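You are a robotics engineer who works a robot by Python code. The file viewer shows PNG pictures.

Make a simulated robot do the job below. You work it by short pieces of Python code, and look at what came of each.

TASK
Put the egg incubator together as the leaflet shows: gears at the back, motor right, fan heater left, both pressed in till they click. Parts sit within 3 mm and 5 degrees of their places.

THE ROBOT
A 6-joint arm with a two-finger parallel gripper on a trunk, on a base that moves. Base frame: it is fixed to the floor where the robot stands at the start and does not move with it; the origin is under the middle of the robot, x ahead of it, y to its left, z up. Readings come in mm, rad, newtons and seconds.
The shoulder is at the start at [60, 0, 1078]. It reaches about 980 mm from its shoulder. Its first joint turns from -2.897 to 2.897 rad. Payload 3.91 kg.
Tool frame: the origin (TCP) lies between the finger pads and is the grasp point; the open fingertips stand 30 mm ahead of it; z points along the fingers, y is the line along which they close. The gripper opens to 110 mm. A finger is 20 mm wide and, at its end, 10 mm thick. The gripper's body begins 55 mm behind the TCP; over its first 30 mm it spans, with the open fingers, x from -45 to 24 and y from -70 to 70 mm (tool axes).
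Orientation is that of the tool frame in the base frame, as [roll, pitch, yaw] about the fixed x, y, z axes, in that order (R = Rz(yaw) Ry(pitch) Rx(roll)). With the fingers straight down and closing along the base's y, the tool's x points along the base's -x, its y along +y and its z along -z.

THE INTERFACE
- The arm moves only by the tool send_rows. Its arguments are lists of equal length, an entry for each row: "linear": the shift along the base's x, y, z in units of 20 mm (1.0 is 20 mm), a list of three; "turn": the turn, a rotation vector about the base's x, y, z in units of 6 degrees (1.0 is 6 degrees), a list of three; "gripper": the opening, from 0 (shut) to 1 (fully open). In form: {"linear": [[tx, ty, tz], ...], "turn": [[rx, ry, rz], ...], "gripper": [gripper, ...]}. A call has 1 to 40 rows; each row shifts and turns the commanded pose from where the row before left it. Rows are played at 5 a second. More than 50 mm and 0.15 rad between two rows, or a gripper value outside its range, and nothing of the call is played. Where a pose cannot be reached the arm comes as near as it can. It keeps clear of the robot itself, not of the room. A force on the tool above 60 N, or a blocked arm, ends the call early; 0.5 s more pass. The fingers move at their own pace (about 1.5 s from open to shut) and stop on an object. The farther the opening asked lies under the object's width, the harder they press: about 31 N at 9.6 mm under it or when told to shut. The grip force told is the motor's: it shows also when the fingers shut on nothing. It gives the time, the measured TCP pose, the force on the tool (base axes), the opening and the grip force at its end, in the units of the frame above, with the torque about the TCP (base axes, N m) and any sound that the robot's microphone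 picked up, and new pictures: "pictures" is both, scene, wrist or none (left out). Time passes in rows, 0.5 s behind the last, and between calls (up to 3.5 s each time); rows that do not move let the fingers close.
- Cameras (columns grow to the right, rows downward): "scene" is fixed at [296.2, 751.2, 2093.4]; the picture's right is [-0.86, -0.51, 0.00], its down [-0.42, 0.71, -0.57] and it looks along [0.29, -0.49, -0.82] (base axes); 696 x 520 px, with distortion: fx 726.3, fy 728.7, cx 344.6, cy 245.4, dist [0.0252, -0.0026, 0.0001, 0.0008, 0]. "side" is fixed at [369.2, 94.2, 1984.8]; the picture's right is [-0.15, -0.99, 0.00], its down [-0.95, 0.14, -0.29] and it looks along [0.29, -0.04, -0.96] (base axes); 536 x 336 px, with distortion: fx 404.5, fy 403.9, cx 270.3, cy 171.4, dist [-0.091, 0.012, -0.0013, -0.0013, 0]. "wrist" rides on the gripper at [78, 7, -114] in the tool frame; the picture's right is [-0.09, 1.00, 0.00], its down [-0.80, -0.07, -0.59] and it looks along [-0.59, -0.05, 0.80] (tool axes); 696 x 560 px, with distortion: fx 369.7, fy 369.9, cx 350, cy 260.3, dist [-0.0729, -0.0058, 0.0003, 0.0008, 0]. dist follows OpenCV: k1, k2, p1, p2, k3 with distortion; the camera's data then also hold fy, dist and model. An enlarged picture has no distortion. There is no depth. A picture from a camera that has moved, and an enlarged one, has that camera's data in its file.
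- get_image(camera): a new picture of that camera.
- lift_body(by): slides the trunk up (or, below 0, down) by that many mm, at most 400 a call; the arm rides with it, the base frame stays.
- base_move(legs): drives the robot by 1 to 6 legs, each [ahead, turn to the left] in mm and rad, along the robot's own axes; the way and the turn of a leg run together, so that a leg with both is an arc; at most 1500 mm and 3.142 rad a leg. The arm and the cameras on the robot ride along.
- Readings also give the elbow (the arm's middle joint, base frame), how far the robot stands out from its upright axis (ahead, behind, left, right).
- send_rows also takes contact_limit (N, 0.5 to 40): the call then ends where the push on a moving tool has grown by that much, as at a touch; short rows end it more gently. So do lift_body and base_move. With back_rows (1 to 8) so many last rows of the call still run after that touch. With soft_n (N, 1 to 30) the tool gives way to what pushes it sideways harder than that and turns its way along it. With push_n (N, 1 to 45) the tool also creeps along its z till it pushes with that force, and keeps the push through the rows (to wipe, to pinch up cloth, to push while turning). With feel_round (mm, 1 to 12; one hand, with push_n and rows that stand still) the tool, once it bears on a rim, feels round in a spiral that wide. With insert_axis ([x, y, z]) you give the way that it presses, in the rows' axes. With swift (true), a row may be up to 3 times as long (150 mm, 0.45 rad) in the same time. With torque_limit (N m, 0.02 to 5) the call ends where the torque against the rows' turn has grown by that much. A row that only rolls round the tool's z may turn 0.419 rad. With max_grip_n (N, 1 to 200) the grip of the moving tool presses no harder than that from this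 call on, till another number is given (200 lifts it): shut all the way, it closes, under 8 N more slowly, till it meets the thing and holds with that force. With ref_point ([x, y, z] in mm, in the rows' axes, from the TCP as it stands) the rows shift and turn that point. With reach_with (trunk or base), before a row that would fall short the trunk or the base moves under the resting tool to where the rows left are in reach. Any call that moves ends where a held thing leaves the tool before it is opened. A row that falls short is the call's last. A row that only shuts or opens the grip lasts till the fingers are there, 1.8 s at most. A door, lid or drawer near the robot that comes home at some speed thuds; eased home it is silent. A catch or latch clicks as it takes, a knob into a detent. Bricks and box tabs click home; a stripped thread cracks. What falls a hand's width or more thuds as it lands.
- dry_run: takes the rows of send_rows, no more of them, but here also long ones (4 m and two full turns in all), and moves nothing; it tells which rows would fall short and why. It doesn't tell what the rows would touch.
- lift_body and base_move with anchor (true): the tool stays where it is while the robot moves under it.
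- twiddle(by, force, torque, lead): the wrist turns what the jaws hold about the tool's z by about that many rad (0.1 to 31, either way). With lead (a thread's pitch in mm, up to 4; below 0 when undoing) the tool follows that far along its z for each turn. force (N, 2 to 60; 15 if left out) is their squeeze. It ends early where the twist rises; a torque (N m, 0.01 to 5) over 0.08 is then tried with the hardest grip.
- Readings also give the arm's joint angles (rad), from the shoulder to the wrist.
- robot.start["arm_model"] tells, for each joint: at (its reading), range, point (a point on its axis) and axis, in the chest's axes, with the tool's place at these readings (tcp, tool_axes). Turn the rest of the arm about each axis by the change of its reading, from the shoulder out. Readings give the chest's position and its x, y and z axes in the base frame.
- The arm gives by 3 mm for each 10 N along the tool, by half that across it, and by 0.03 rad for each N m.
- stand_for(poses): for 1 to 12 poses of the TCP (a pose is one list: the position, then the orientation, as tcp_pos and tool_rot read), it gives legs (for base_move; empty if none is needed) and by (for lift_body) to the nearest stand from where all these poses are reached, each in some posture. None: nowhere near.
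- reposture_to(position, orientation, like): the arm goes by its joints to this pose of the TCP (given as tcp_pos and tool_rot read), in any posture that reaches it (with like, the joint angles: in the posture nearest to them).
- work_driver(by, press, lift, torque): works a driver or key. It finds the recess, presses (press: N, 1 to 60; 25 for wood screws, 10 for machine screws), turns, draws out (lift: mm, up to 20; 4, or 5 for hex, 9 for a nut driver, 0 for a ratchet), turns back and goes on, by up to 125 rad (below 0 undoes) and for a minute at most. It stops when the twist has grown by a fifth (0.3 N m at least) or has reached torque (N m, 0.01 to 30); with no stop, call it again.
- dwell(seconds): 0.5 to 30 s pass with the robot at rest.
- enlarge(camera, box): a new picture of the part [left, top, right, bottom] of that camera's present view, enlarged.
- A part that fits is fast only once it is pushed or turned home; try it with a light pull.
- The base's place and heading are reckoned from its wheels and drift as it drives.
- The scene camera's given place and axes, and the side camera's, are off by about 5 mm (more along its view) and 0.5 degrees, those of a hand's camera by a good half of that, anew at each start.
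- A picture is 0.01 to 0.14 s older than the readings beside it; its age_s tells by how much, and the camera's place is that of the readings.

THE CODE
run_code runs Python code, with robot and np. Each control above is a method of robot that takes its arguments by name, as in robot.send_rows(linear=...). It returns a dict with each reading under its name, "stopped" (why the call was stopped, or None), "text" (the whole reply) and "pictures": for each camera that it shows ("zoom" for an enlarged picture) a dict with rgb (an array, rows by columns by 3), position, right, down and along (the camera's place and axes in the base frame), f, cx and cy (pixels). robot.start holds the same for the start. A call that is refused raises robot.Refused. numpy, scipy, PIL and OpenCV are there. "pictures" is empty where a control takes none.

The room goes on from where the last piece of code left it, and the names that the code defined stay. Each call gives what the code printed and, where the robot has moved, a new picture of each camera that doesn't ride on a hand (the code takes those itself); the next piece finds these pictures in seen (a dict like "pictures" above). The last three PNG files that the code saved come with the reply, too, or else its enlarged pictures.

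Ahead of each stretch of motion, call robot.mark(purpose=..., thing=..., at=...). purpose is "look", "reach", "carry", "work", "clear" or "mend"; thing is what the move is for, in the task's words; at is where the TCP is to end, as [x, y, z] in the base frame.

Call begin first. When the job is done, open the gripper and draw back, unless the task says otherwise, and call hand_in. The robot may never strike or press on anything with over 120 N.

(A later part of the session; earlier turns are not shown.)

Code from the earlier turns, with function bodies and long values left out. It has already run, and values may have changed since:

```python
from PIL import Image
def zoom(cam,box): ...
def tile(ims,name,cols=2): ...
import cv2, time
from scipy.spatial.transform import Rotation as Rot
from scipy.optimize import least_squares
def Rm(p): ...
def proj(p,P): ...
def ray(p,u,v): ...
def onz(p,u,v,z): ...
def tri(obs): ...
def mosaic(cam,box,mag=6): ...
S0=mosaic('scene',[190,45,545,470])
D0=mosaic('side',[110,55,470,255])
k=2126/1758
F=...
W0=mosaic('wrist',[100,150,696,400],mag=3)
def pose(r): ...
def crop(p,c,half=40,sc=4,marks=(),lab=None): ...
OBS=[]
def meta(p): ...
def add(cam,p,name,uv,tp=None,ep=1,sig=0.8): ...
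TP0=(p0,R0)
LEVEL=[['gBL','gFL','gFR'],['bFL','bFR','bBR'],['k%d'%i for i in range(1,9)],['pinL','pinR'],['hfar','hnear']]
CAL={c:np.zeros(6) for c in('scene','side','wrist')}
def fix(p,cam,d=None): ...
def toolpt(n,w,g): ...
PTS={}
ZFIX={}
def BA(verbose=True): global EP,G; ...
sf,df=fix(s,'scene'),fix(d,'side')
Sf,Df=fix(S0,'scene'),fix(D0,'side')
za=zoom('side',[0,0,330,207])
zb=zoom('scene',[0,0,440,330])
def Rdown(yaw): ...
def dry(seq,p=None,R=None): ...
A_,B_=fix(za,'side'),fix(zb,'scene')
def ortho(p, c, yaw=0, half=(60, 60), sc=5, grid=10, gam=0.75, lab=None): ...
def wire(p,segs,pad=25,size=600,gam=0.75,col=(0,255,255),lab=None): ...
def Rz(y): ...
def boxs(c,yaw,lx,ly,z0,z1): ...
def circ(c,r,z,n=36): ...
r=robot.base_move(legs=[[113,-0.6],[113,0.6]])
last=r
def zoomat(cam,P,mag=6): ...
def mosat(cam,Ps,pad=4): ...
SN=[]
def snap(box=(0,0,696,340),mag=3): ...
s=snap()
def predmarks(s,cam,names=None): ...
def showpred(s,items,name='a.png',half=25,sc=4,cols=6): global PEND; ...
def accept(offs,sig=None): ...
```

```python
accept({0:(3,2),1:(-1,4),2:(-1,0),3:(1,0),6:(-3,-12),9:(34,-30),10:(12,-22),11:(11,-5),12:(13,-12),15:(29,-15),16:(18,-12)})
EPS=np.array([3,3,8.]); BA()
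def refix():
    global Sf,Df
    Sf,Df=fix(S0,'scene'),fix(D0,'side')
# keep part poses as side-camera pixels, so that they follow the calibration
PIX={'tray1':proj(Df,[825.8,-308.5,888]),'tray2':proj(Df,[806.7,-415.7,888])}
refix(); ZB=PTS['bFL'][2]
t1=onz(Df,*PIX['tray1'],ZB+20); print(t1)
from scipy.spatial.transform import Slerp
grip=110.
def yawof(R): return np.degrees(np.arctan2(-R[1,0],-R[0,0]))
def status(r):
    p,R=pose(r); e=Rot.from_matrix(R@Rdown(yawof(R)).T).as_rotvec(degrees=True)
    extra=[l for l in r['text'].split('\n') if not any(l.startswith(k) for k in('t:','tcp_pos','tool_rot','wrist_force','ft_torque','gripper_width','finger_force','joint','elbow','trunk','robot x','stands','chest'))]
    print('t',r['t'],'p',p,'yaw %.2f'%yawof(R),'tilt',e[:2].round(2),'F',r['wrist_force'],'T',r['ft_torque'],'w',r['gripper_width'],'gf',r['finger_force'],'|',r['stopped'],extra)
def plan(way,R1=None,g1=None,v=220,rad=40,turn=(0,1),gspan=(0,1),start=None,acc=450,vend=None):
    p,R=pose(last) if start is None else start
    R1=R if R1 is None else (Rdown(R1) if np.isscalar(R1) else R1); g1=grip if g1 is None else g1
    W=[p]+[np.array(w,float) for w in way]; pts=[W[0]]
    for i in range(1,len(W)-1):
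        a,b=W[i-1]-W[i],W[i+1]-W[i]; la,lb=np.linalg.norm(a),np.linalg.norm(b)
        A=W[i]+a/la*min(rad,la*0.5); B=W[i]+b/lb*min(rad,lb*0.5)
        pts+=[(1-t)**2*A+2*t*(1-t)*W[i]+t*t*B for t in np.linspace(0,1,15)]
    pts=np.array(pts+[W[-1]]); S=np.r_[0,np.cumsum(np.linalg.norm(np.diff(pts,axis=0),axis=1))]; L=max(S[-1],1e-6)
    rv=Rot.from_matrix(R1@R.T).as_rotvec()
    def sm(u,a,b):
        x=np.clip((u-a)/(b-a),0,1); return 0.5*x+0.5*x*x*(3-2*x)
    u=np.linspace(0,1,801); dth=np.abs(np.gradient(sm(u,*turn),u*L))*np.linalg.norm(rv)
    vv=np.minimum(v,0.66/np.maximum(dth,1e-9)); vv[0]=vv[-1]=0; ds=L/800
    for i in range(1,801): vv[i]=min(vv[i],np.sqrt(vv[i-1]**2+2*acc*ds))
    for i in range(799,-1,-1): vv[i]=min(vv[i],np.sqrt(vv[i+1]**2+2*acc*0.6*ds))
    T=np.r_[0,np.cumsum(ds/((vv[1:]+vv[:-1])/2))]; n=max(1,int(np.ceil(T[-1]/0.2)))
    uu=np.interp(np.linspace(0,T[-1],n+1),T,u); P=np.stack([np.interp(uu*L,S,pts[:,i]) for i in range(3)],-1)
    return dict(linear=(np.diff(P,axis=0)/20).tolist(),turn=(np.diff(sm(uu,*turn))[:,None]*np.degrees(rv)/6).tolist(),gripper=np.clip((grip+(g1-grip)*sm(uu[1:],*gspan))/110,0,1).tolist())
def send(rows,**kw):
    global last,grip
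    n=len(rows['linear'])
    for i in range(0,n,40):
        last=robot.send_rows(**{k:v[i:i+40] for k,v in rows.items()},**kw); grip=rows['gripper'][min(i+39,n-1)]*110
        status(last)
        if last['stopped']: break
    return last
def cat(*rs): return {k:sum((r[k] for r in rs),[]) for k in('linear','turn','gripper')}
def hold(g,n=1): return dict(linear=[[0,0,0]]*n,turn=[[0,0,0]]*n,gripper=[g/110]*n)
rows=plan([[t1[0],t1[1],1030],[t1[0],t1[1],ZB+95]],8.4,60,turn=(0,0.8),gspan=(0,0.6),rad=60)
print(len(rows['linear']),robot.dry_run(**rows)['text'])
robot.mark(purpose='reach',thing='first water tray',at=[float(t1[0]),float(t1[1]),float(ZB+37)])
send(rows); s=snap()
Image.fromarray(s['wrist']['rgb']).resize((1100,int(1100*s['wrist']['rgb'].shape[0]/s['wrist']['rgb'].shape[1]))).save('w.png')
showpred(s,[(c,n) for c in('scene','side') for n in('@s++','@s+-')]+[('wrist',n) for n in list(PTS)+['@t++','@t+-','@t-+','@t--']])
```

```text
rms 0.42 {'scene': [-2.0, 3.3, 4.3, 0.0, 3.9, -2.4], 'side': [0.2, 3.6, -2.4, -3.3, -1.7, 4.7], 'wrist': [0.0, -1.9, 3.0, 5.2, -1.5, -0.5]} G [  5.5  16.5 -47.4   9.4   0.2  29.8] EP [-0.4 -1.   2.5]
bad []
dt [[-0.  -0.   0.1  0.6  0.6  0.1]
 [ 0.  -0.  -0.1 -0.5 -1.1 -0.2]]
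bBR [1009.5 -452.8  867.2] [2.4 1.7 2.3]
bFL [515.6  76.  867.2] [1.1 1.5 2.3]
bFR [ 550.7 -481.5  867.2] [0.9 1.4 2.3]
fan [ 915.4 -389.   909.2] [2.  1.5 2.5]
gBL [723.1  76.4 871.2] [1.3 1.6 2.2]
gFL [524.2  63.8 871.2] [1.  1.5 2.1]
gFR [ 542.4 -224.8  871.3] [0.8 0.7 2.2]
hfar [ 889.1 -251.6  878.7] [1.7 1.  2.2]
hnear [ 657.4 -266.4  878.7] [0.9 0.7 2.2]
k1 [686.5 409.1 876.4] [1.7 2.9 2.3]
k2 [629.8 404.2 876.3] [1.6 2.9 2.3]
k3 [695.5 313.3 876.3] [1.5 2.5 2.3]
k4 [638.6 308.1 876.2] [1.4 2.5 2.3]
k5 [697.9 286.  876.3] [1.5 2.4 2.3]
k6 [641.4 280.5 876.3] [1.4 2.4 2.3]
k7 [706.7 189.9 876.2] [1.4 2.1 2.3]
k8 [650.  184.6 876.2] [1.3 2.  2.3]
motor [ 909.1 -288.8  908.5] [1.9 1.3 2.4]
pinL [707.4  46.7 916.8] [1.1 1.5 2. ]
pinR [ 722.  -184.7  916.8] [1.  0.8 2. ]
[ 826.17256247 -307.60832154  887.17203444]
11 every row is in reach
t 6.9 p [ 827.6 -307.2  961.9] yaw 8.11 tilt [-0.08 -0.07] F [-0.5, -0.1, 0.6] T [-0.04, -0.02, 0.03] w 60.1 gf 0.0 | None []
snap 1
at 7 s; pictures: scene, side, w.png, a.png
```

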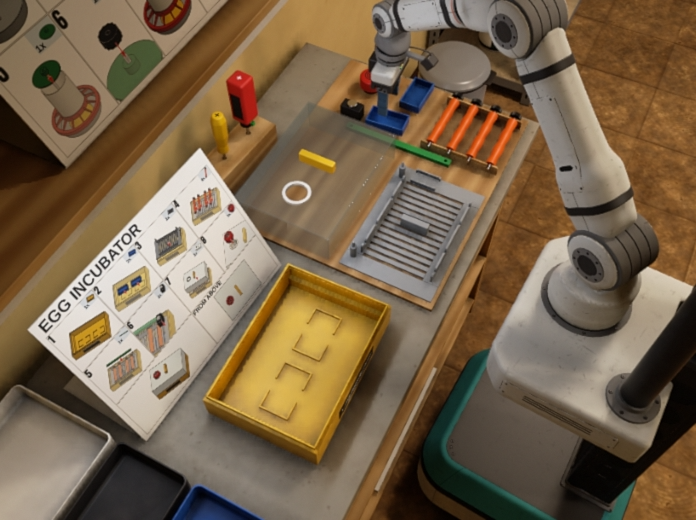

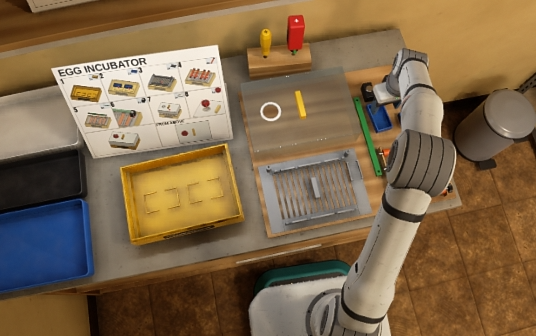

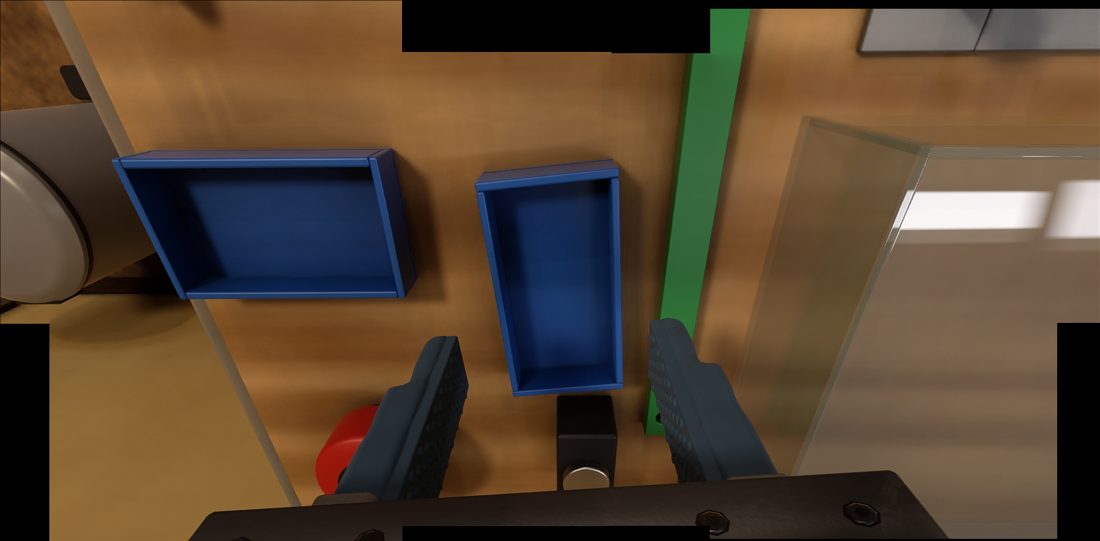

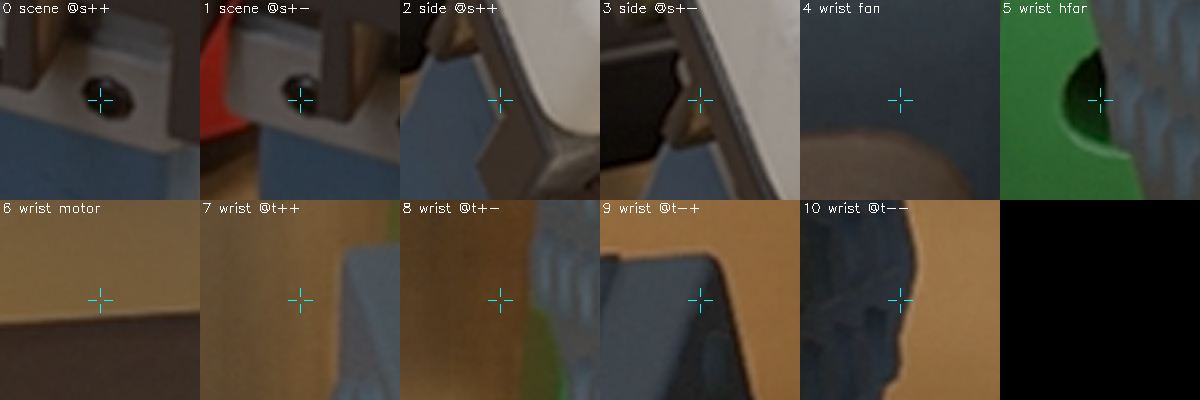

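```python
for tp,w_ in [(TP0,W0)]+[(q['tp'],q['wrist']) for q in SN]:
    print((tp[1].T@(w_['position']-tp[0])).round(2),Rot.from_matrix(Rm(w_)@tp[1]).as_rotvec().round(4))
print(last['text'])
g=robot.get_image(camera='wrist')['pictures']['wrist'];print(meta(g))
ims=[]
for q in SN:
    m=predmarks(q,'wrist',[])
    ims+=[crop(q['wrist'],m[n],40,3,[m[n]],n) for n in m]
tile(ims,'a.png',4)
```

```text
[  78.12    7.82 -113.12] [ 0.4821  0.5271 -1.5966]
[  79.11    8.61 -112.72] [ 0.4811  0.5282 -1.5943]
[  79.58    9.06 -113.09] [ 0.4816  0.5269 -1.5953]
t: 6.9
tcp_pos: [827.6, -307.2, 961.9]
tool_rot: [-3.14, 0.001, -3.0]
wrist_force: [-0.5, -0.1, 0.6]
ft_torque: [-0.04, -0.02, 0.03]
gripper_width: 60.1
finger_force: 0.0
joint angles: [0.41, 0.698, 0.0, 1.524, -0.002, 0.918, -0.55]
elbow: [534.3, -181.3, 1360.4]
joints allow a turn about the tool's z of: [3.491, -2.443]
trunk travel left (down, up): [-503.0, 107.0]
robot x, y, heading: [211.2, -68.4, 0.007]
stands out: [670.0, 260.0, 263.0, 300.0]
chest position: [211.2, -66.6, 1077.7]
chest axes: [[1.0, 0.0031, -0.0001], [-0.0031, 1.0, 0.0], [0.0001, 0.0, 1.0]]
{'position': array([ 747.4, -309.3, 1074.9]), 'right': array([-0.0548,  0.9984, -0.0026]), 'down': array([0.8019, 0.0454, 0.5958]), 'along': array([ 0.595 ,  0.0306, -0.8031]), 'f': 369.7, 'cx': 350.0, 'cy': 260.3, 'fy': 369.9, 'dist': array([-0.0729, -0.0058,  0.0003,  0.0008,  0.    ]), 'model': 'radial', 'age_s': 0.027}
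at 7 s; pictures: a.png
```

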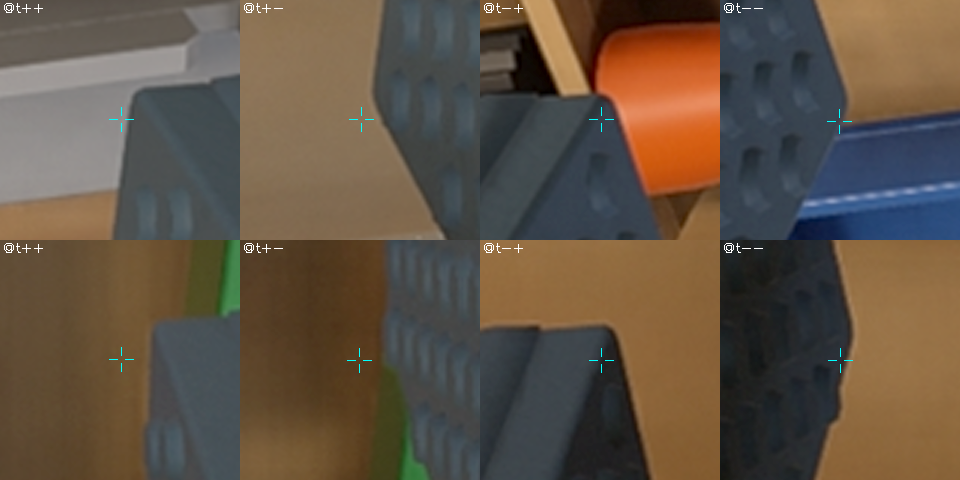

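```python
AM=robot.start['arm_model']
def fk(q):
    p=np.array(AM['tcp'],float);R=np.array(AM['tool_axes'],float).T
    for i in range(6,-1,-1):
        a=np.array(AM['axis'][i]); 
        if not a.any(): continue
        Q=Rot.from_rotvec(a/np.linalg.norm(a)*(q[i]-AM['at'][i])).as_matrix(); c=np.array(AM['point'][i]); p=c+Q@(p-c); R=Q@R
    return p,R
data=[(robot.start['joint angles'],[0,0,1077.7],0,TP0,W0),([0.539,-0.051,0.0,1.986,-0.002,1.204,-0.538],[211.05,-66.75,1077.7],0.003,SN[0]['tp'],SN[0]['wrist']),(last['joint angles'],[211.05,-66.75,1077.7],0.003,SN[1]['tp'],SN[1]['wrist'])]
for q,c,h,tp,w_ in data:
    p,R=fk(q); Q=Rz(np.degrees(h)); p=Q@p+c; R=Q@R
    print(p.round(1),(tp[0]-p).round(1),Rot.from_matrix(tp[1]@R.T).as_rotvec().round(4),(R.T@(w_['position']-p)).round(1),Rot.from_matrix(Rm(w_)@R).as_rotvec().round(4))
```

```text
[ 383.5 -193.  1177.9] [-0.4  0.4 -0.3] [ 0.001   0.0015 -0.0007] [  78.3    8.2 -113. ] [ 0.4815  0.5254 -1.5978]
[ 595.  -259.5 1177.9] [ 0.8 -1.9  0.2] [ 0.0036  0.0023 -0.0022] [  78.1    6.5 -113.1] [ 0.4815  0.5243 -1.598 ]
[ 825.2 -305.8  960.9] [ 2.4 -1.4  1. ] [ 0.0007 -0.0004 -0.0027] [  77.4    7.5 -114. ] [ 0.4819  0.5276 -1.598 ]
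at 7 s; pictures: none, as the robot has not moved
```

```python
MP=np.array([78.0,7.0,-113.6]); MR=Rot.from_rotvec([0.4816,0.5270,-1.5960]).as_matrix()
def camtp(w_):
    R=Rm(w_).T@MR; return (w_['position']-R@MP,R)
def retp(old,new):
    for o in OBS:
        if o['tp'] is old: o['tp']=new
TP0c=camtp(W0); retp(TP0,TP0c)
for q in SN:
    n=camtp(q['wrist']); q['rd']=q['tp']; retp(q['tp'],n); q['tp']=n
def snap(box=(0,0,696,340),mag=3,ext=70):
    rd=pose(last); c=rd[0]
    Ps=[c+np.array([a,b,h]) for a in(-ext,ext) for b in(-ext,ext) for h in(-70,70)]
    s=dict(rd=rd,w=last['gripper_width'],q=last['joint angles'],wrist=mosaic('wrist',list(box),mag=mag),scene=mosat('scene',Ps),side=mosat('side',Ps)); s['tp']=camtp(s['wrist'])
    SN.append(s); print('snap',len(SN)-1,'cam-derived',s['tp'][0].round(1),'yaw %.2f'%yawof(s['tp'][1]),'reading-cam',(c-s['tp'][0]).round(1)); return s
accept({0:(7,-3),1:(7,-4),5:(14,-3),7:(43,-50),8:(30,-36),9:(15,-46),10:(17,-36)})
BA(False); refix(); ZB=PTS['bFL'][2]
t1=onz(Df,*PIX['tray1'],ZB+20);t2=onz(Df,*PIX['tray2'],ZB+20)
def corners(c,yaw,lx,ly): return [np.array(c)+Rz(yaw)@np.array([a*lx/2,b*ly/2,0]) for a,b in((1,1),(1,-1),(-1,-1),(-1,1))]
for i,P in enumerate(corners(t1,8.4,89,49)): PTS['t1%d'%i]=P
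for i,P in enumerate(corners(t2,3.7,49,89)): PTS['t2%d'%i]=P
ST=dict(scene=S0,side=D0,tp=None,w=0)
def showpts(items,name='a.png',half=25,sc=4,cols=6):
    global PEND
    ims=[];PEND=[]
    for s,cam,n in items:
        P=PTS[n] if n[0]!='@' else s['tp'][0]+s['tp'][1]@toolpt(n,s['w'],G)
        p=fix(s[cam],cam); c=np.round(proj(p,P))
        if (P-p['position'])@p['along']>10 and 0<c[0]<p['rgb'].shape[1] and 0<c[1]<p['rgb'].shape[0]:
            ims.append(crop(s[cam],c,half,sc,[c],'%d %s %s'%(len(PEND),cam,n))); PEND.append((s,cam,n,c,sc))
    tile(ims,name,cols)
showpts([(s_,c,n) for n in ['t10','t11','t12','t13','t20','t21','t22','t23'] for s_,c in((ST,'side'),(ST,'scene'),(SN[1],'wrist'))])
```

```text
rms 0.42 {'scene': [-1.0, 3.0, 2.9, 0.9, 4.2, -1.3], 'side': [-0.9, 4.3, -2.8, -2.9, -1.7, 5.7], 'wrist': [1.0, -2.2, 2.1, 5.3, -1.8, 0.3]} G [  5.5  16.5 -49.6   9.6   0.7  29.8] EP [-1.1 -0.2  1.8]
bad []
at 7 s; pictures: a.png
```

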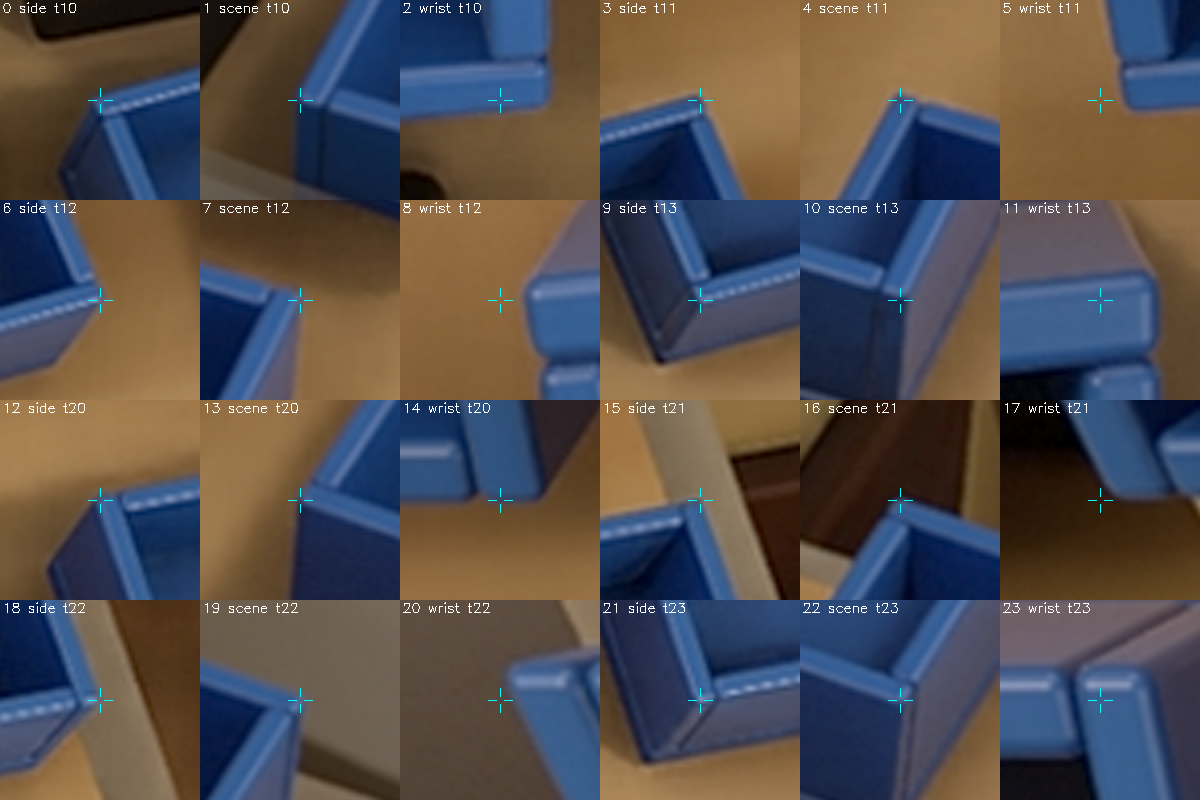

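```python
accept({0:(-3,-1),1:(0,-1),2:(47,7),3:(2,-5),4:(2,-5),5:(26,12),6:(0,-2),7:(1,-3),8:(22,-22),9:(-4,2),10:(1,-4),11:(58,-31),12:(-2,-1),13:(1,-5),14:(43,0),15:(-2,1),16:(0,-1),17:(18,0),18:(-3,0),19:(4,-2),20:(5,-25),21:(-2,2),22:(6,0),23:(50,-24)},sig=1.0)
LEVEL.append(['t10','t11','t12','t13','t20','t21','t22','t23'])
DTS=np.array([.8,.8,.8,1.5,1.5,1.5])
from scipy.sparse import lil_matrix
def BA(verbose=True):
    global G,EP,DT
    names=sorted({o['n'] for o in OBS if isinstance(o['n'],str)})
    names=[n for n in names if sum(o['n']==n for o in OBS)>=2]
    obs=[o for o in OBS if not isinstance(o['n'],str) or o['n'] in names]
    for n in names:
        if n not in PTS: PTS[n]=tri([(fix(o['p'],o['cam']),*o['uv']) for o in OBS if o['n']==n])[0]
    tps=[]
    for o in obs:
        if o['tp'] is not None:
            if not any(o['tp'] is t for t in tps): tps.append(o['tp'])
            o['ti']=[i for i,t in enumerate(tps) if t is o['tp']][0]
        o['R']=Rm(o['p'])
    g0=np.array([5.4,20,-50,9.5,0.3,30]); gs=np.array([2,10,20,1,0.7,0.5])
    x0=np.concatenate([CAL['scene'],CAL['side'],CAL['wrist'],G,EP,np.zeros(6*len(tps))]+[PTS[n] for n in names]); nb=27+6*len(tps)
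    idx={n:i for i,n in enumerate(names)}
    def res(x):
        c={'scene':x[:6],'side':x[6:12],'wrist':x[12:18]}; g=x[18:24]; e=x[24:27]; dt=x[27:nb].reshape(-1,6); P=x[nb:].reshape(-1,3); r=[]
        cR={k:Rot.from_rotvec(v[3:]/1000).as_matrix() for k,v in c.items()}; dR=Rot.from_rotvec(dt[:,3:]/1000).as_matrix()
        Re=Rot.from_rotvec([0,0,e[2]/1000]).as_matrix(); te=np.array([e[0],e[1],0])
        for o in obs:
            if isinstance(o['n'],str):
                X=P[idx[o['n']]]
                if o['cam']=='wrist':
                    if o['ep']==0: X=Re.T@(X-te)
                    i=o['ti']; X=o['tp'][0]+dR[i].T@(X-o['tp'][0]-dt[i,:3])
            else:
                t=o['tp'][1]@toolpt(*o['n'],g); i=o['ti']
                if o['cam']=='wrist': X=o['tp'][0]+t
                else:
                    X=o['tp'][0]+dt[i,:3]+dR[i]@t
                    if o['ep']==0: X=Re@X+te
            p=o['p']; q=cR[o['cam']]@(o['R']@(X-p['position'])-c[o['cam']][:3])
            r.append((np.array([p['f']*q[0]/q[2]+p['cx'],p['f']*q[1]/q[2]+p['cy']])-o['uv'])/o['sig'])
        r=[np.concatenate(r)]
        s=np.array([4,4,8,7,7,7.]); r+=[c['scene']/s,c['side']/s,c['wrist']/(0.6*s),(g-g0)/gs,e/EPS,(dt/DTS).ravel()]
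        for L in LEVEL:
            z=np.array([P[idx[n],2] for n in L if n in idx])
            if len(z)>1: r.append((z-z.mean())/0.2)
        for n,(z,s_) in ZFIX.items(): r.append([(P[idx[n],2]-z)/s_])
        return np.concatenate(r)
    sol=least_squares(res,x0,loss='soft_l1',f_scale=2.0,x_scale='jac',max_nfev=15); x=sol.x
    CAL.update(scene=x[:6],side=x[6:12],wrist=x[12:18]); G=x[18:24];EP=x[24:27]
    sd=np.sqrt(np.diag(np.linalg.inv(sol.jac.T@sol.jac)))
    for n in names: PTS[n]=x[nb+3*idx[n]:nb+3*idx[n]+3]
    DT={id(t):d for t,d in zip(tps,x[27:nb].reshape(-1,6))}
    rr=sol.fun[:2*len(obs)].reshape(-1,2)
    print('rms',rr.std().round(2),{k:v.round(1).tolist() for k,v in CAL.items()},'G',G.round(1),'EP',EP.round(1))
    print('bad',[(o['cam'],o['n'],o.get('ti'),(r*o['sig']).round(1).tolist()) for o,r in zip(obs,rr) if np.linalg.norm(r)>2.5])
    print('dt',{i:DT[id(q['tp'])].round(1).tolist() for i,q in enumerate(SN) if id(q['tp']) in DT})
    for n in (names if verbose is True else verbose or []): print(n,PTS[n].round(1),sd[nb+3*idx[n]:nb+3*idx[n]+3].round(1))
    refix()
BA(['bFL','k1','k8','t10','t11','t12','t13','t20','t21','t22','t23'])
def rect(ns):
    P=np.array([PTS[n] if isinstance(n,str) else n for n in ns]); a=(P[0]+P[1]-P[2]-P[3])/2; b=(P[0]+P[3]-P[1]-P[2])/2
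    la,lb=np.linalg.norm(a),np.linalg.norm(b); v=a[:2]*la+np.array([b[1],-b[0]])*lb
    return P.mean(0),np.degrees(np.arctan2(v[1],v[0])),la,lb
print(rect(['t10','t11','t12','t13']),rect(['t20','t21','t22','t23']),rect(['k1','k3','k4','k2']),rect(['k5','k7','k8','k6']),rect(['k1','k7','k8','k2']),sep='\n')
print(SN[1]['tp'][0],yawof(SN[1]['tp'][1]))
```

```text
rms 0.46 {'scene': [-1.5, 3.4, 4.5, 0.7, 3.8, -1.5], 'side': [-0.6, 4.2, -1.7, -2.7, -1.5, 5.4], 'wrist': [1.0, -2.0, 2.4, 4.0, -1.5, 0.1]} G [  5.5  16.4 -48.8   9.5   0.6  29.9] EP [-0.8  0.   1.9]
bad []
dt {0: [0.2, 0.2, -0.1, 0.4, -0.4, -0.0], 1: [-0.0, -0.3, 0.1, -0.3, 0.3, -0.1]}
bFL [514.4  77.  868. ] [1.  1.2 1.4]
k1 [685.  409.8 877.1] [1.4 2.  1.4]
k8 [648.7 185.5 877. ] [1.1 1.4 1.4]
t10 [ 864.5 -273.8  889.8] [1.  0.7 1.2]
t11 [ 871.8 -322.7  889.8] [1.  0.7 1.2]
t12 [ 783.5 -335.9  889.8] [0.8 0.7 1.2]
t13 [ 776.2 -286.9  889.8] [0.8 0.7 1.2]
t20 [ 826.8 -365.3  889.9] [0.9 0.7 1.2]
t21 [ 832.6 -454.2  889.8] [1.  0.9 1.2]
t22 [ 783.3 -457.4  889.8] [0.9 0.9 1.2]
t23 [ 777.7 -368.3  889.9] [0.8 0.7 1.2]
(array([ 823.99694943, -304.81028256,  889.81050158]), np.float64(8.500390287270006), np.float64(89.28657302022451), np.float64(49.50447318713371))
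(array([ 805.09390604, -411.28519597,  889.85432695]), np.float64(3.6417064434805058), np.float64(49.28770495942156), np.float64(89.2030593074394))
(array([661.13881375, 359.40558752, 877.01809879]), np.float64(5.295414219640037), np.float64(56.97046511588507), np.float64(96.19010653543653))
(array([672.56043891, 236.14203418, 877.00038627]), np.float64(5.3006843477104075), np.float64(56.72728949171396), np.float64(96.31131342795831))
(array([666.8071446 , 297.73944434, 877.01886264]), np.float64(5.284742905496869), np.float64(56.84101849946716), np.float64(220.0422465330786))
[ 825.74415348 -305.35749717  961.38960274] 8.15192947879655
at 7 s; pictures: none, as the robot has not moved
```

```python
def cur(): return camtp(robot.get_image(camera='wrist')['pictures']['wrist'])
def P_(way,R1=None,g1=None,**kw): 
    kw.setdefault('start',cur()); return plan(way,R1,g1,**kw)
def where():
    p,R=cur(); print('  cam-derived',p.round(1),'yaw %.2f'%yawof(R),'tilt',Rot.from_matrix(R@Rdown(yawof(R)).T).as_rotvec(degrees=True)[:2].round(2)); return p,R
def mark(purpose,thing,at): robot.mark(purpose=purpose,thing=thing,at=[round(float(a),1) for a in at])
tg=[824.0,-304.6,906]
mark('reach','first water tray',tg)
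send(cat(P_([tg],8.5,60,v=90),hold(42,2))); where()
s=snap()
def views(s,segs,name='a.png',cams=('wrist','scene'),size=650,pad=30):
    tile([wire(fix(s[c],c),segs,pad=pad,size=size,lab=c) for c in cams],name,len(cams))
views(s,boxs((824,-304.8),8.5,89.2,49.3,868,889.8))
```

```text
t 9.3 p [ 824.1 -307.5  905.6] yaw 8.74 tilt [-0.02 -0.06] F [0.7, 0.6, 1.1] T [0.01, 0.02, 0.02] w 49.0 gf 18.3 | None ['mean force: [-0.1, -0.2, 1.14]']
  cam-derived [ 823.8 -305.7  906. ] yaw 8.79 tilt [-0.08 -0.01]
snap 2 cam-derived [ 823.8 -305.7  906. ] yaw 8.79 reading-cam [ 0.3 -1.8 -0.4]
at 9 s; pictures: scene, side, a.png
```

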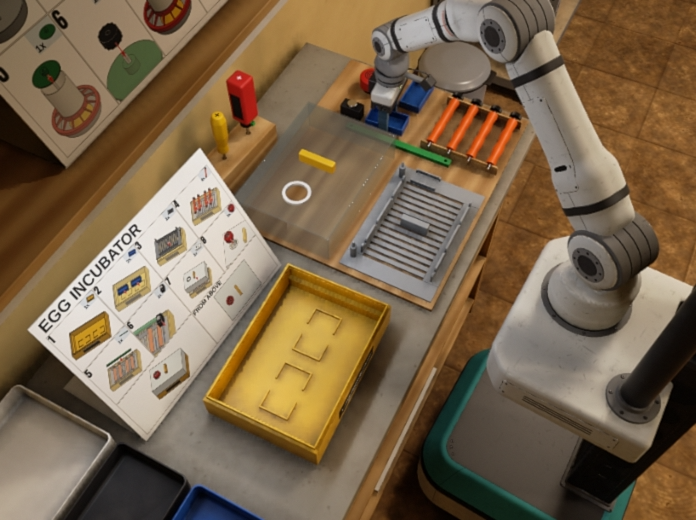

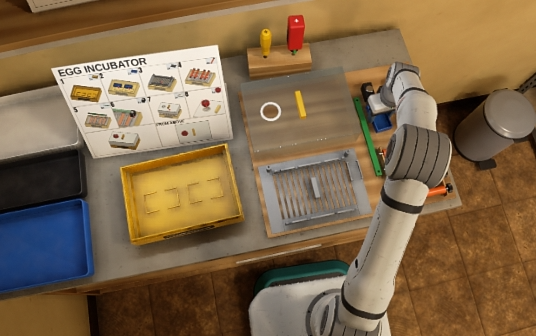

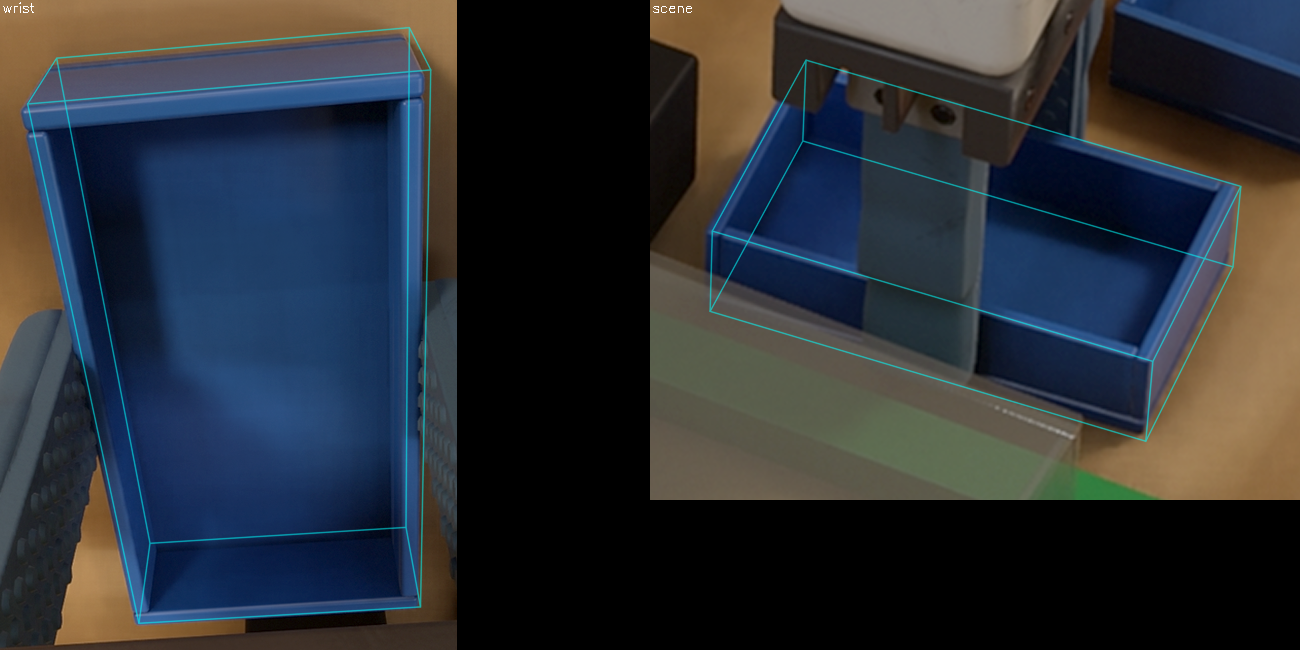

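```python
c,R=cur(); B1=np.array([661.1,359.4]); 
rows=P_([[c[0],c[1],1025],[*B1,1025],[*B1,932]],95.3,None,v=240,rad=60,turn=(0.08,0.85))
print(len(rows['linear']),robot.dry_run(**rows)['text'])
mark('carry','first water tray',[*B1,910])
send(rows); s=snap(ext=110)
def save(p,name,w=1100):
    im=np.clip(255*(p['rgb']/255.)**0.8,0,255).astype(np.uint8); sc=min(w/im.shape[1],w/im.shape[0]); Image.fromarray(im).resize((int(im.shape[1]*sc),int(im.shape[0]*sc)),Image.LANCZOS).save(name); return sc
save(s['wrist'],'w.png');save(s['scene'],'b.png',800)
showpts([(s,'scene',n) for n in('@s++','@s+-')]+[(s,'wrist','k%d'%i) for i in range(1,9)])
```

```text
22 every row is in reach
t 14.1 p [660.6 359.3 930.2] yaw 95.26 tilt [-0.12  0.08] F [0.3, 0.0, -0.2] T [0.03, -0.03, 0.02] w 49.0 gf 19.5 | None []
snap 3 cam-derived [660.4 357.8 931.7] yaw 95.26 reading-cam [ 0.2  1.5 -1.5]
at 14 s; pictures: scene, side, w.png, b.png, a.png
```

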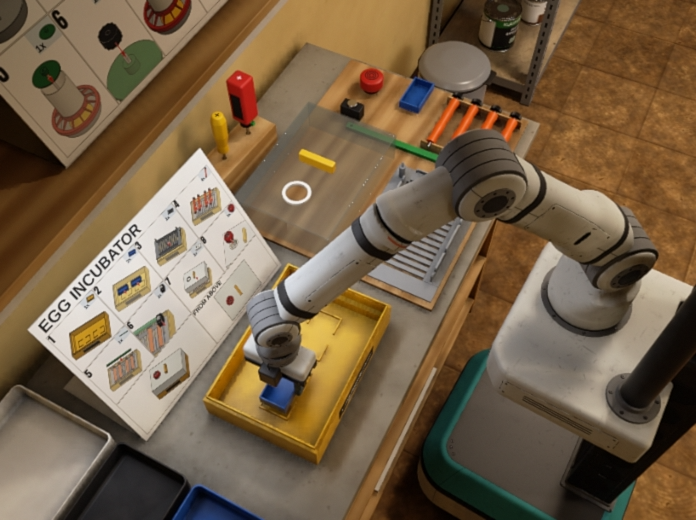

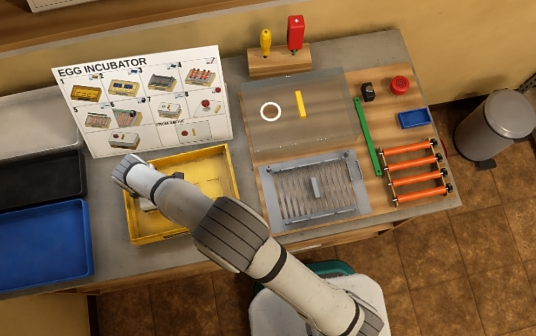

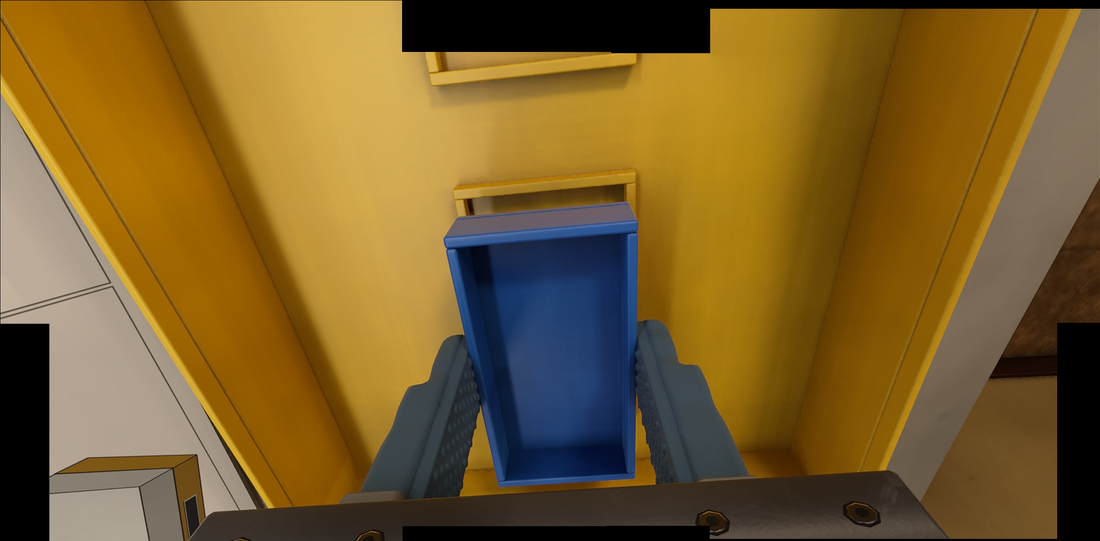

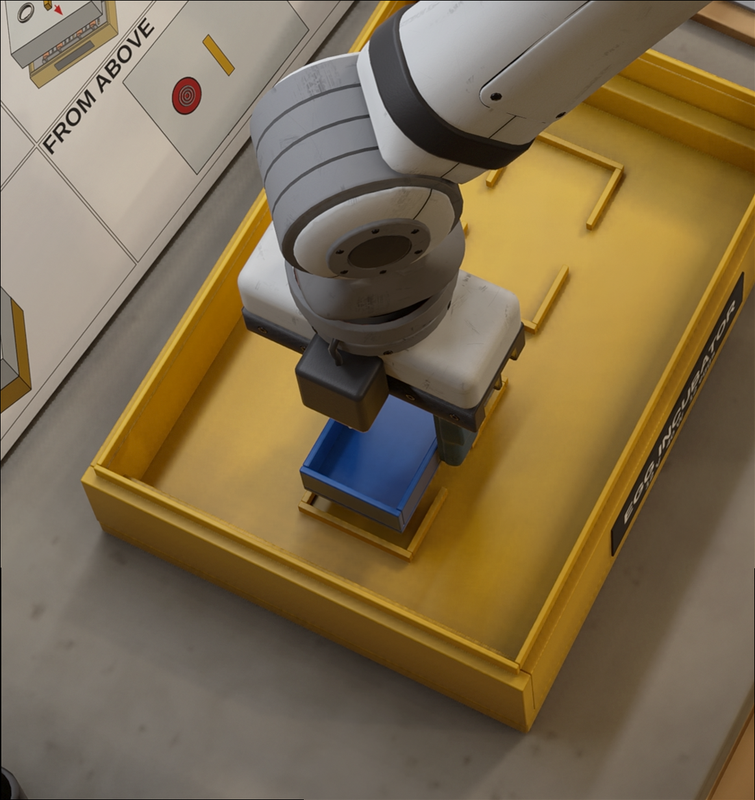

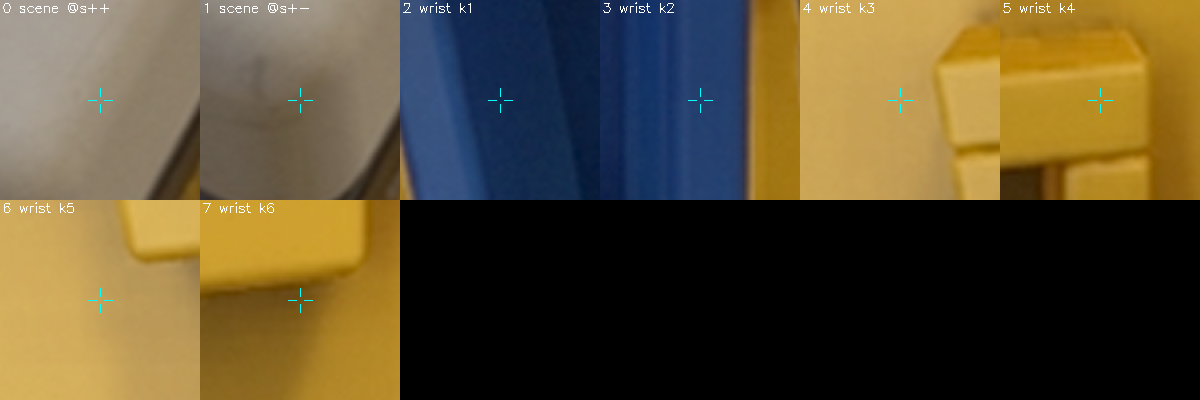

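```python
accept({4:(35,-39),5:(47,-46),6:(31,-35),7:(65,-28)},sig=1.0)
TI=SN[2]['tp'][1].T@(np.array([824.6,-305.4,889.8])-SN[2]['tp'][0])
for j,q in (('a',SN[2]),('b',SN[3])):
    for i,P in enumerate(corners(q['tp'][0]+q['tp'][1]@TI,yawof(q['tp'][1]),89.2,49.3)): PTS['t%s%d'%(j,i)]=P
showpts([(SN[2],'scene','@s++')]+[(q,c,'t%s%d'%(j,i)) for j,q in (('a',SN[2]),('b',SN[3])) for c in('wrist','scene') for i in range(4)])
```

```text
at 14 s; pictures: a.png
```

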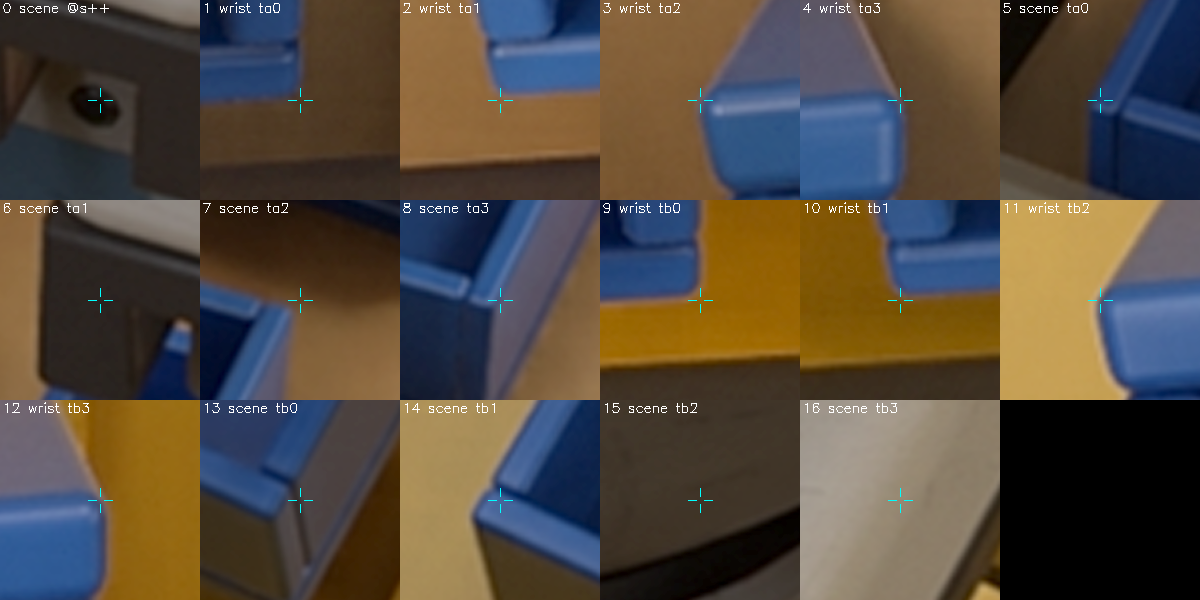

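```python
accept({0:(-5,5),1:(-1,-5),2:(-3,-4),3:(-1,-10),4:(4,-13),5:(-12,0),7:(-6,9),8:(-8,6),9:(0,-5),10:(-3,-3),11:(-7,-10),12:(6,-12),13:(-22,17),14:(-28,14)},sig=1.0)
LEVEL[-1]+=['ta0','ta2','ta3']; LEVEL.append(['tb0','tb1'])
dz=SN[3]['tp'][0][2]-SN[2]['tp'][0][2]; ZFIX['tb0']=(889.8+dz,1.0)
BA(['bFL','k1','k8','ta0','tb0','tb1'])
def truepose(s):
    d=DT.get(id(s['tp']),np.zeros(6)); return s['tp'][0]+d[:3],Rot.from_rotvec(d[3:]/1000).as_matrix()@s['tp'][1]
def wfix(s):
    p=fix(s['wrist'],'wrist'); d=DT.get(id(s['tp']),np.zeros(6)); Q=Rot.from_rotvec(d[3:]/1000).as_matrix()
    p['position']=s['tp'][0]+d[:3]+Q@(p['position']-s['tp'][0])
    for a in('right','down','along'): p[a]=Q@p[a]
    return p
def uvof(s,cam,n): return [o['uv'] for o in OBS if o['n']==n and o['cam']==cam and o['tp'] is s['tp']][0]
s=SN[3]; w_=wfix(s)
print('tray',rect([onz(w_,*uvof(s,'wrist','tb%d'%i),PTS['tb0'][2]) for i in range(4)]))
print(rect(['k1','k3','k4','k2']),rect(['k5','k7','k8','k6']),rect(['t20','t21','t22','t23']),sep='\n')
print(truepose(s)[0],yawof(truepose(s)[1]))
```

```text
rms 0.51 {'scene': [-0.7, 2.8, 6.2, 0.8, 3.8, -0.6], 'side': [0.2, 3.8, -1.1, -2.1, -1.4, 6.1], 'wrist': [0.9, -1.9, 2.3, 3.8, -2.1, 0.6]} G [  5.5  16.1 -48.7   9.5   0.6  29.7] EP [-0.7 -0.6  1.9]
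bad []
dt {0: [0.1, -0.2, -0.1, 0.2, -0.2, -0.1], 1: [-0.4, -0.6, 0.1, -0.1, 0.4, 0.0], 2: [-0.0, 0.6, 0.3, 0.1, -0.4, -0.3], 3: [0.5, 0.1, -0.2, 0.2, -0.3, 0.8]}
bFL [514.   76.2 868.7] [0.6 0.6 0.9]
k1 [684.1 408.7 877.8] [0.8 0.9 0.9]
k8 [648.  184.7 877.7] [0.6 0.7 0.9]
ta0 [ 864.9 -273.6  890.1] [0.7 0.6 0.9]
tb0 [631.7 401.2 915. ] [0.7 0.9 0.7]
tb1 [681.2 405.8 915. ] [0.7 0.9 0.8]
tray (array([660.66734338, 358.87308354, 914.97047893]), np.float64(95.32105622429393), np.float64(89.62861012290043), np.float64(49.66127209533102))
(array([660.28880176, 358.21909348, 877.66223454]), np.float64(5.341804477806879), np.float64(56.885999506565284), np.float64(96.34112069382869))
(array([671.76891969, 235.3880571 , 877.70274482]), np.float64(5.33470637632978), np.float64(56.883650088781174), np.float64(96.43325090087693))
(array([ 804.76542309, -411.50714446,  890.13840093]), np.float64(3.6898575881535836), np.float64(49.24834419575012), np.float64(89.12938113194141))
[660.84560119 357.98482031 931.51463488] 95.30483709405844
at 14 s; pictures: none, as the robot has not moved
```

```python
c,R=cur()
send(P_([c+[-0.4,-0.65,-8],c+[-0.4,-0.65,-24]],95.3,None,v=24),contact_limit=4); where()
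s=snap()
views(s,boxs((660.3,358.2),5.34,56.9,96.3,872.7,877.7),pad=90)
```

```text
t 16.1 p [660.5 358.6 907.7] yaw 95.26 tilt [-0.01  0.09] F [-0.5, 0.5, 0.5] T [0.03, -0.06, 0.01] w 49.0 gf 18.5 | stopped in row 6: the force on the tool changed by as much as was asked; the commanded pose now lies on the row's line, as far along as the tool got ["stopped in row 6: the force on the tool changed by as much as was asked; the commanded pose now lies on the row's line, as far along as the tool got"]
  cam-derived [661.3 359.  908.3] yaw 95.29 tilt [0.02 0.02]
snap 4 cam-derived [661.3 359.  908.3] yaw 95.29 reading-cam [-0.8 -0.4 -0.6]
at 16 s; pictures: scene, side, a.png
```

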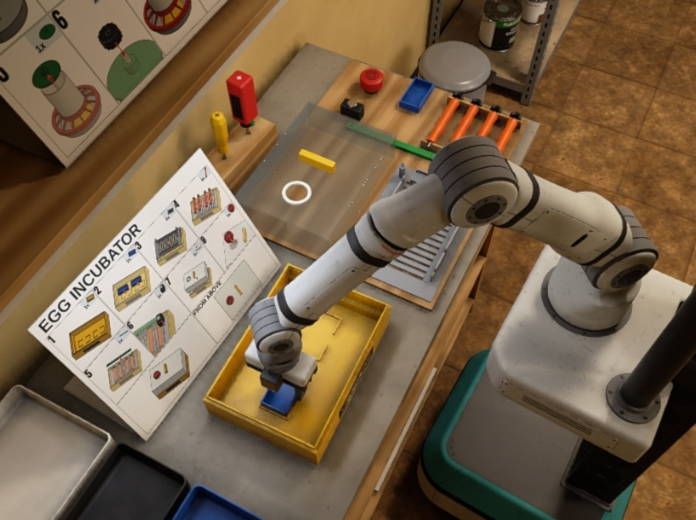

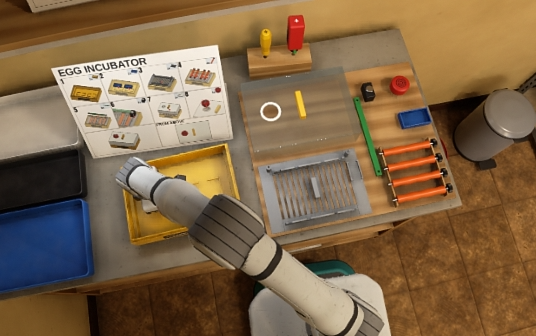

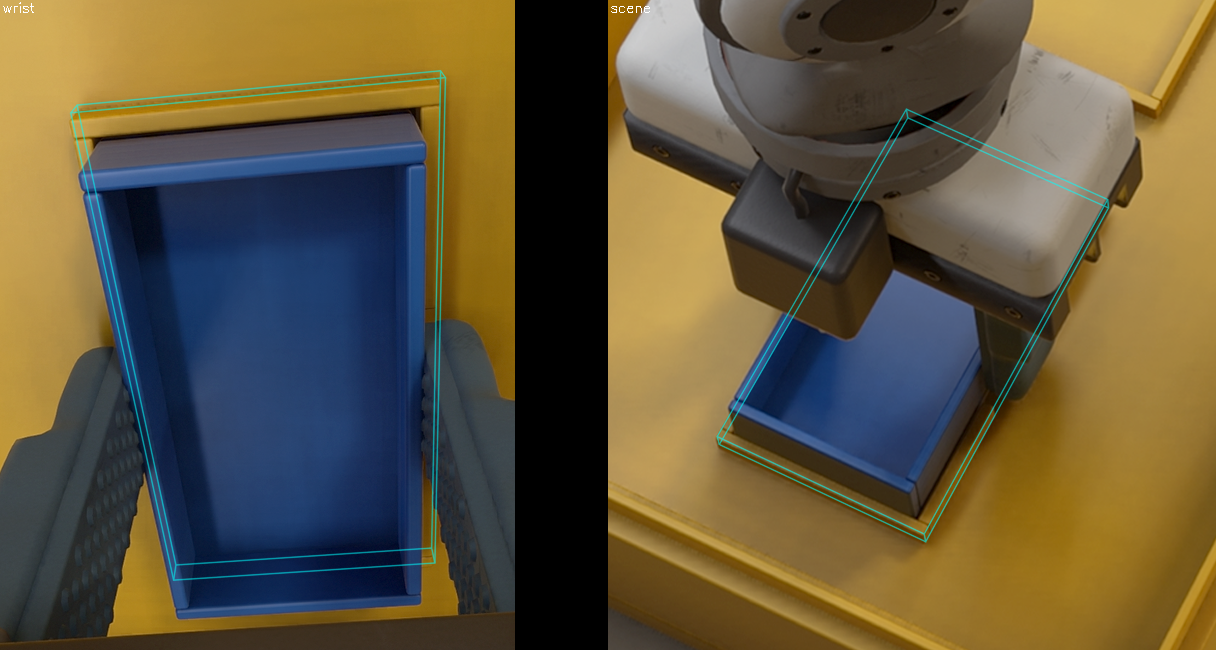

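```python
c,R=cur(); T2=np.array([804.8,-411.5])
mark('clear','first water tray',[c[0],c[1],c[2]])
send(hold(60,1))
rows=P_([[c[0],c[1],1020],[*T2,1020],[*T2,945]],93.7,60,v=240,rad=60,turn=(0.2,0.8))
print(len(rows['linear']),robot.dry_run(**rows)['text'])
mark('reach','second water tray',[*T2,906])
send(rows); s=snap()
save(s['wrist'],'w.png')
showpts([(s,'wrist',n) for n in ['t20','t21','t22','t23','fan','hfar','motor','hnear','pinR']]+[(SN[4],'wrist',n) for n in('k3','k4')])
```

```text
t 16.9 p [660.6 358.7 907.4] yaw 95.26 tilt [-0.01  0.09] F [0.4, -0.4, 0.2] T [0.0, -0.03, 0.02] w 60.1 gf 0.0 | None ['mean force: [0.0, 0.0, -0.1]']
23 every row is in reach
t 21.9 p [ 805.1 -412.3  945.5] yaw 93.88 tilt [-0.    0.02] F [0.1, -0.1, -0.1] T [0.01, 0.02, -0.02] w 60.1 gf 0.0 | None []
snap 5 cam-derived [ 806.  -412.7  946.6] yaw 93.87 reading-cam [-0.9  0.4 -1.1]
at 22 s; pictures: scene, side, w.png, a.png
```

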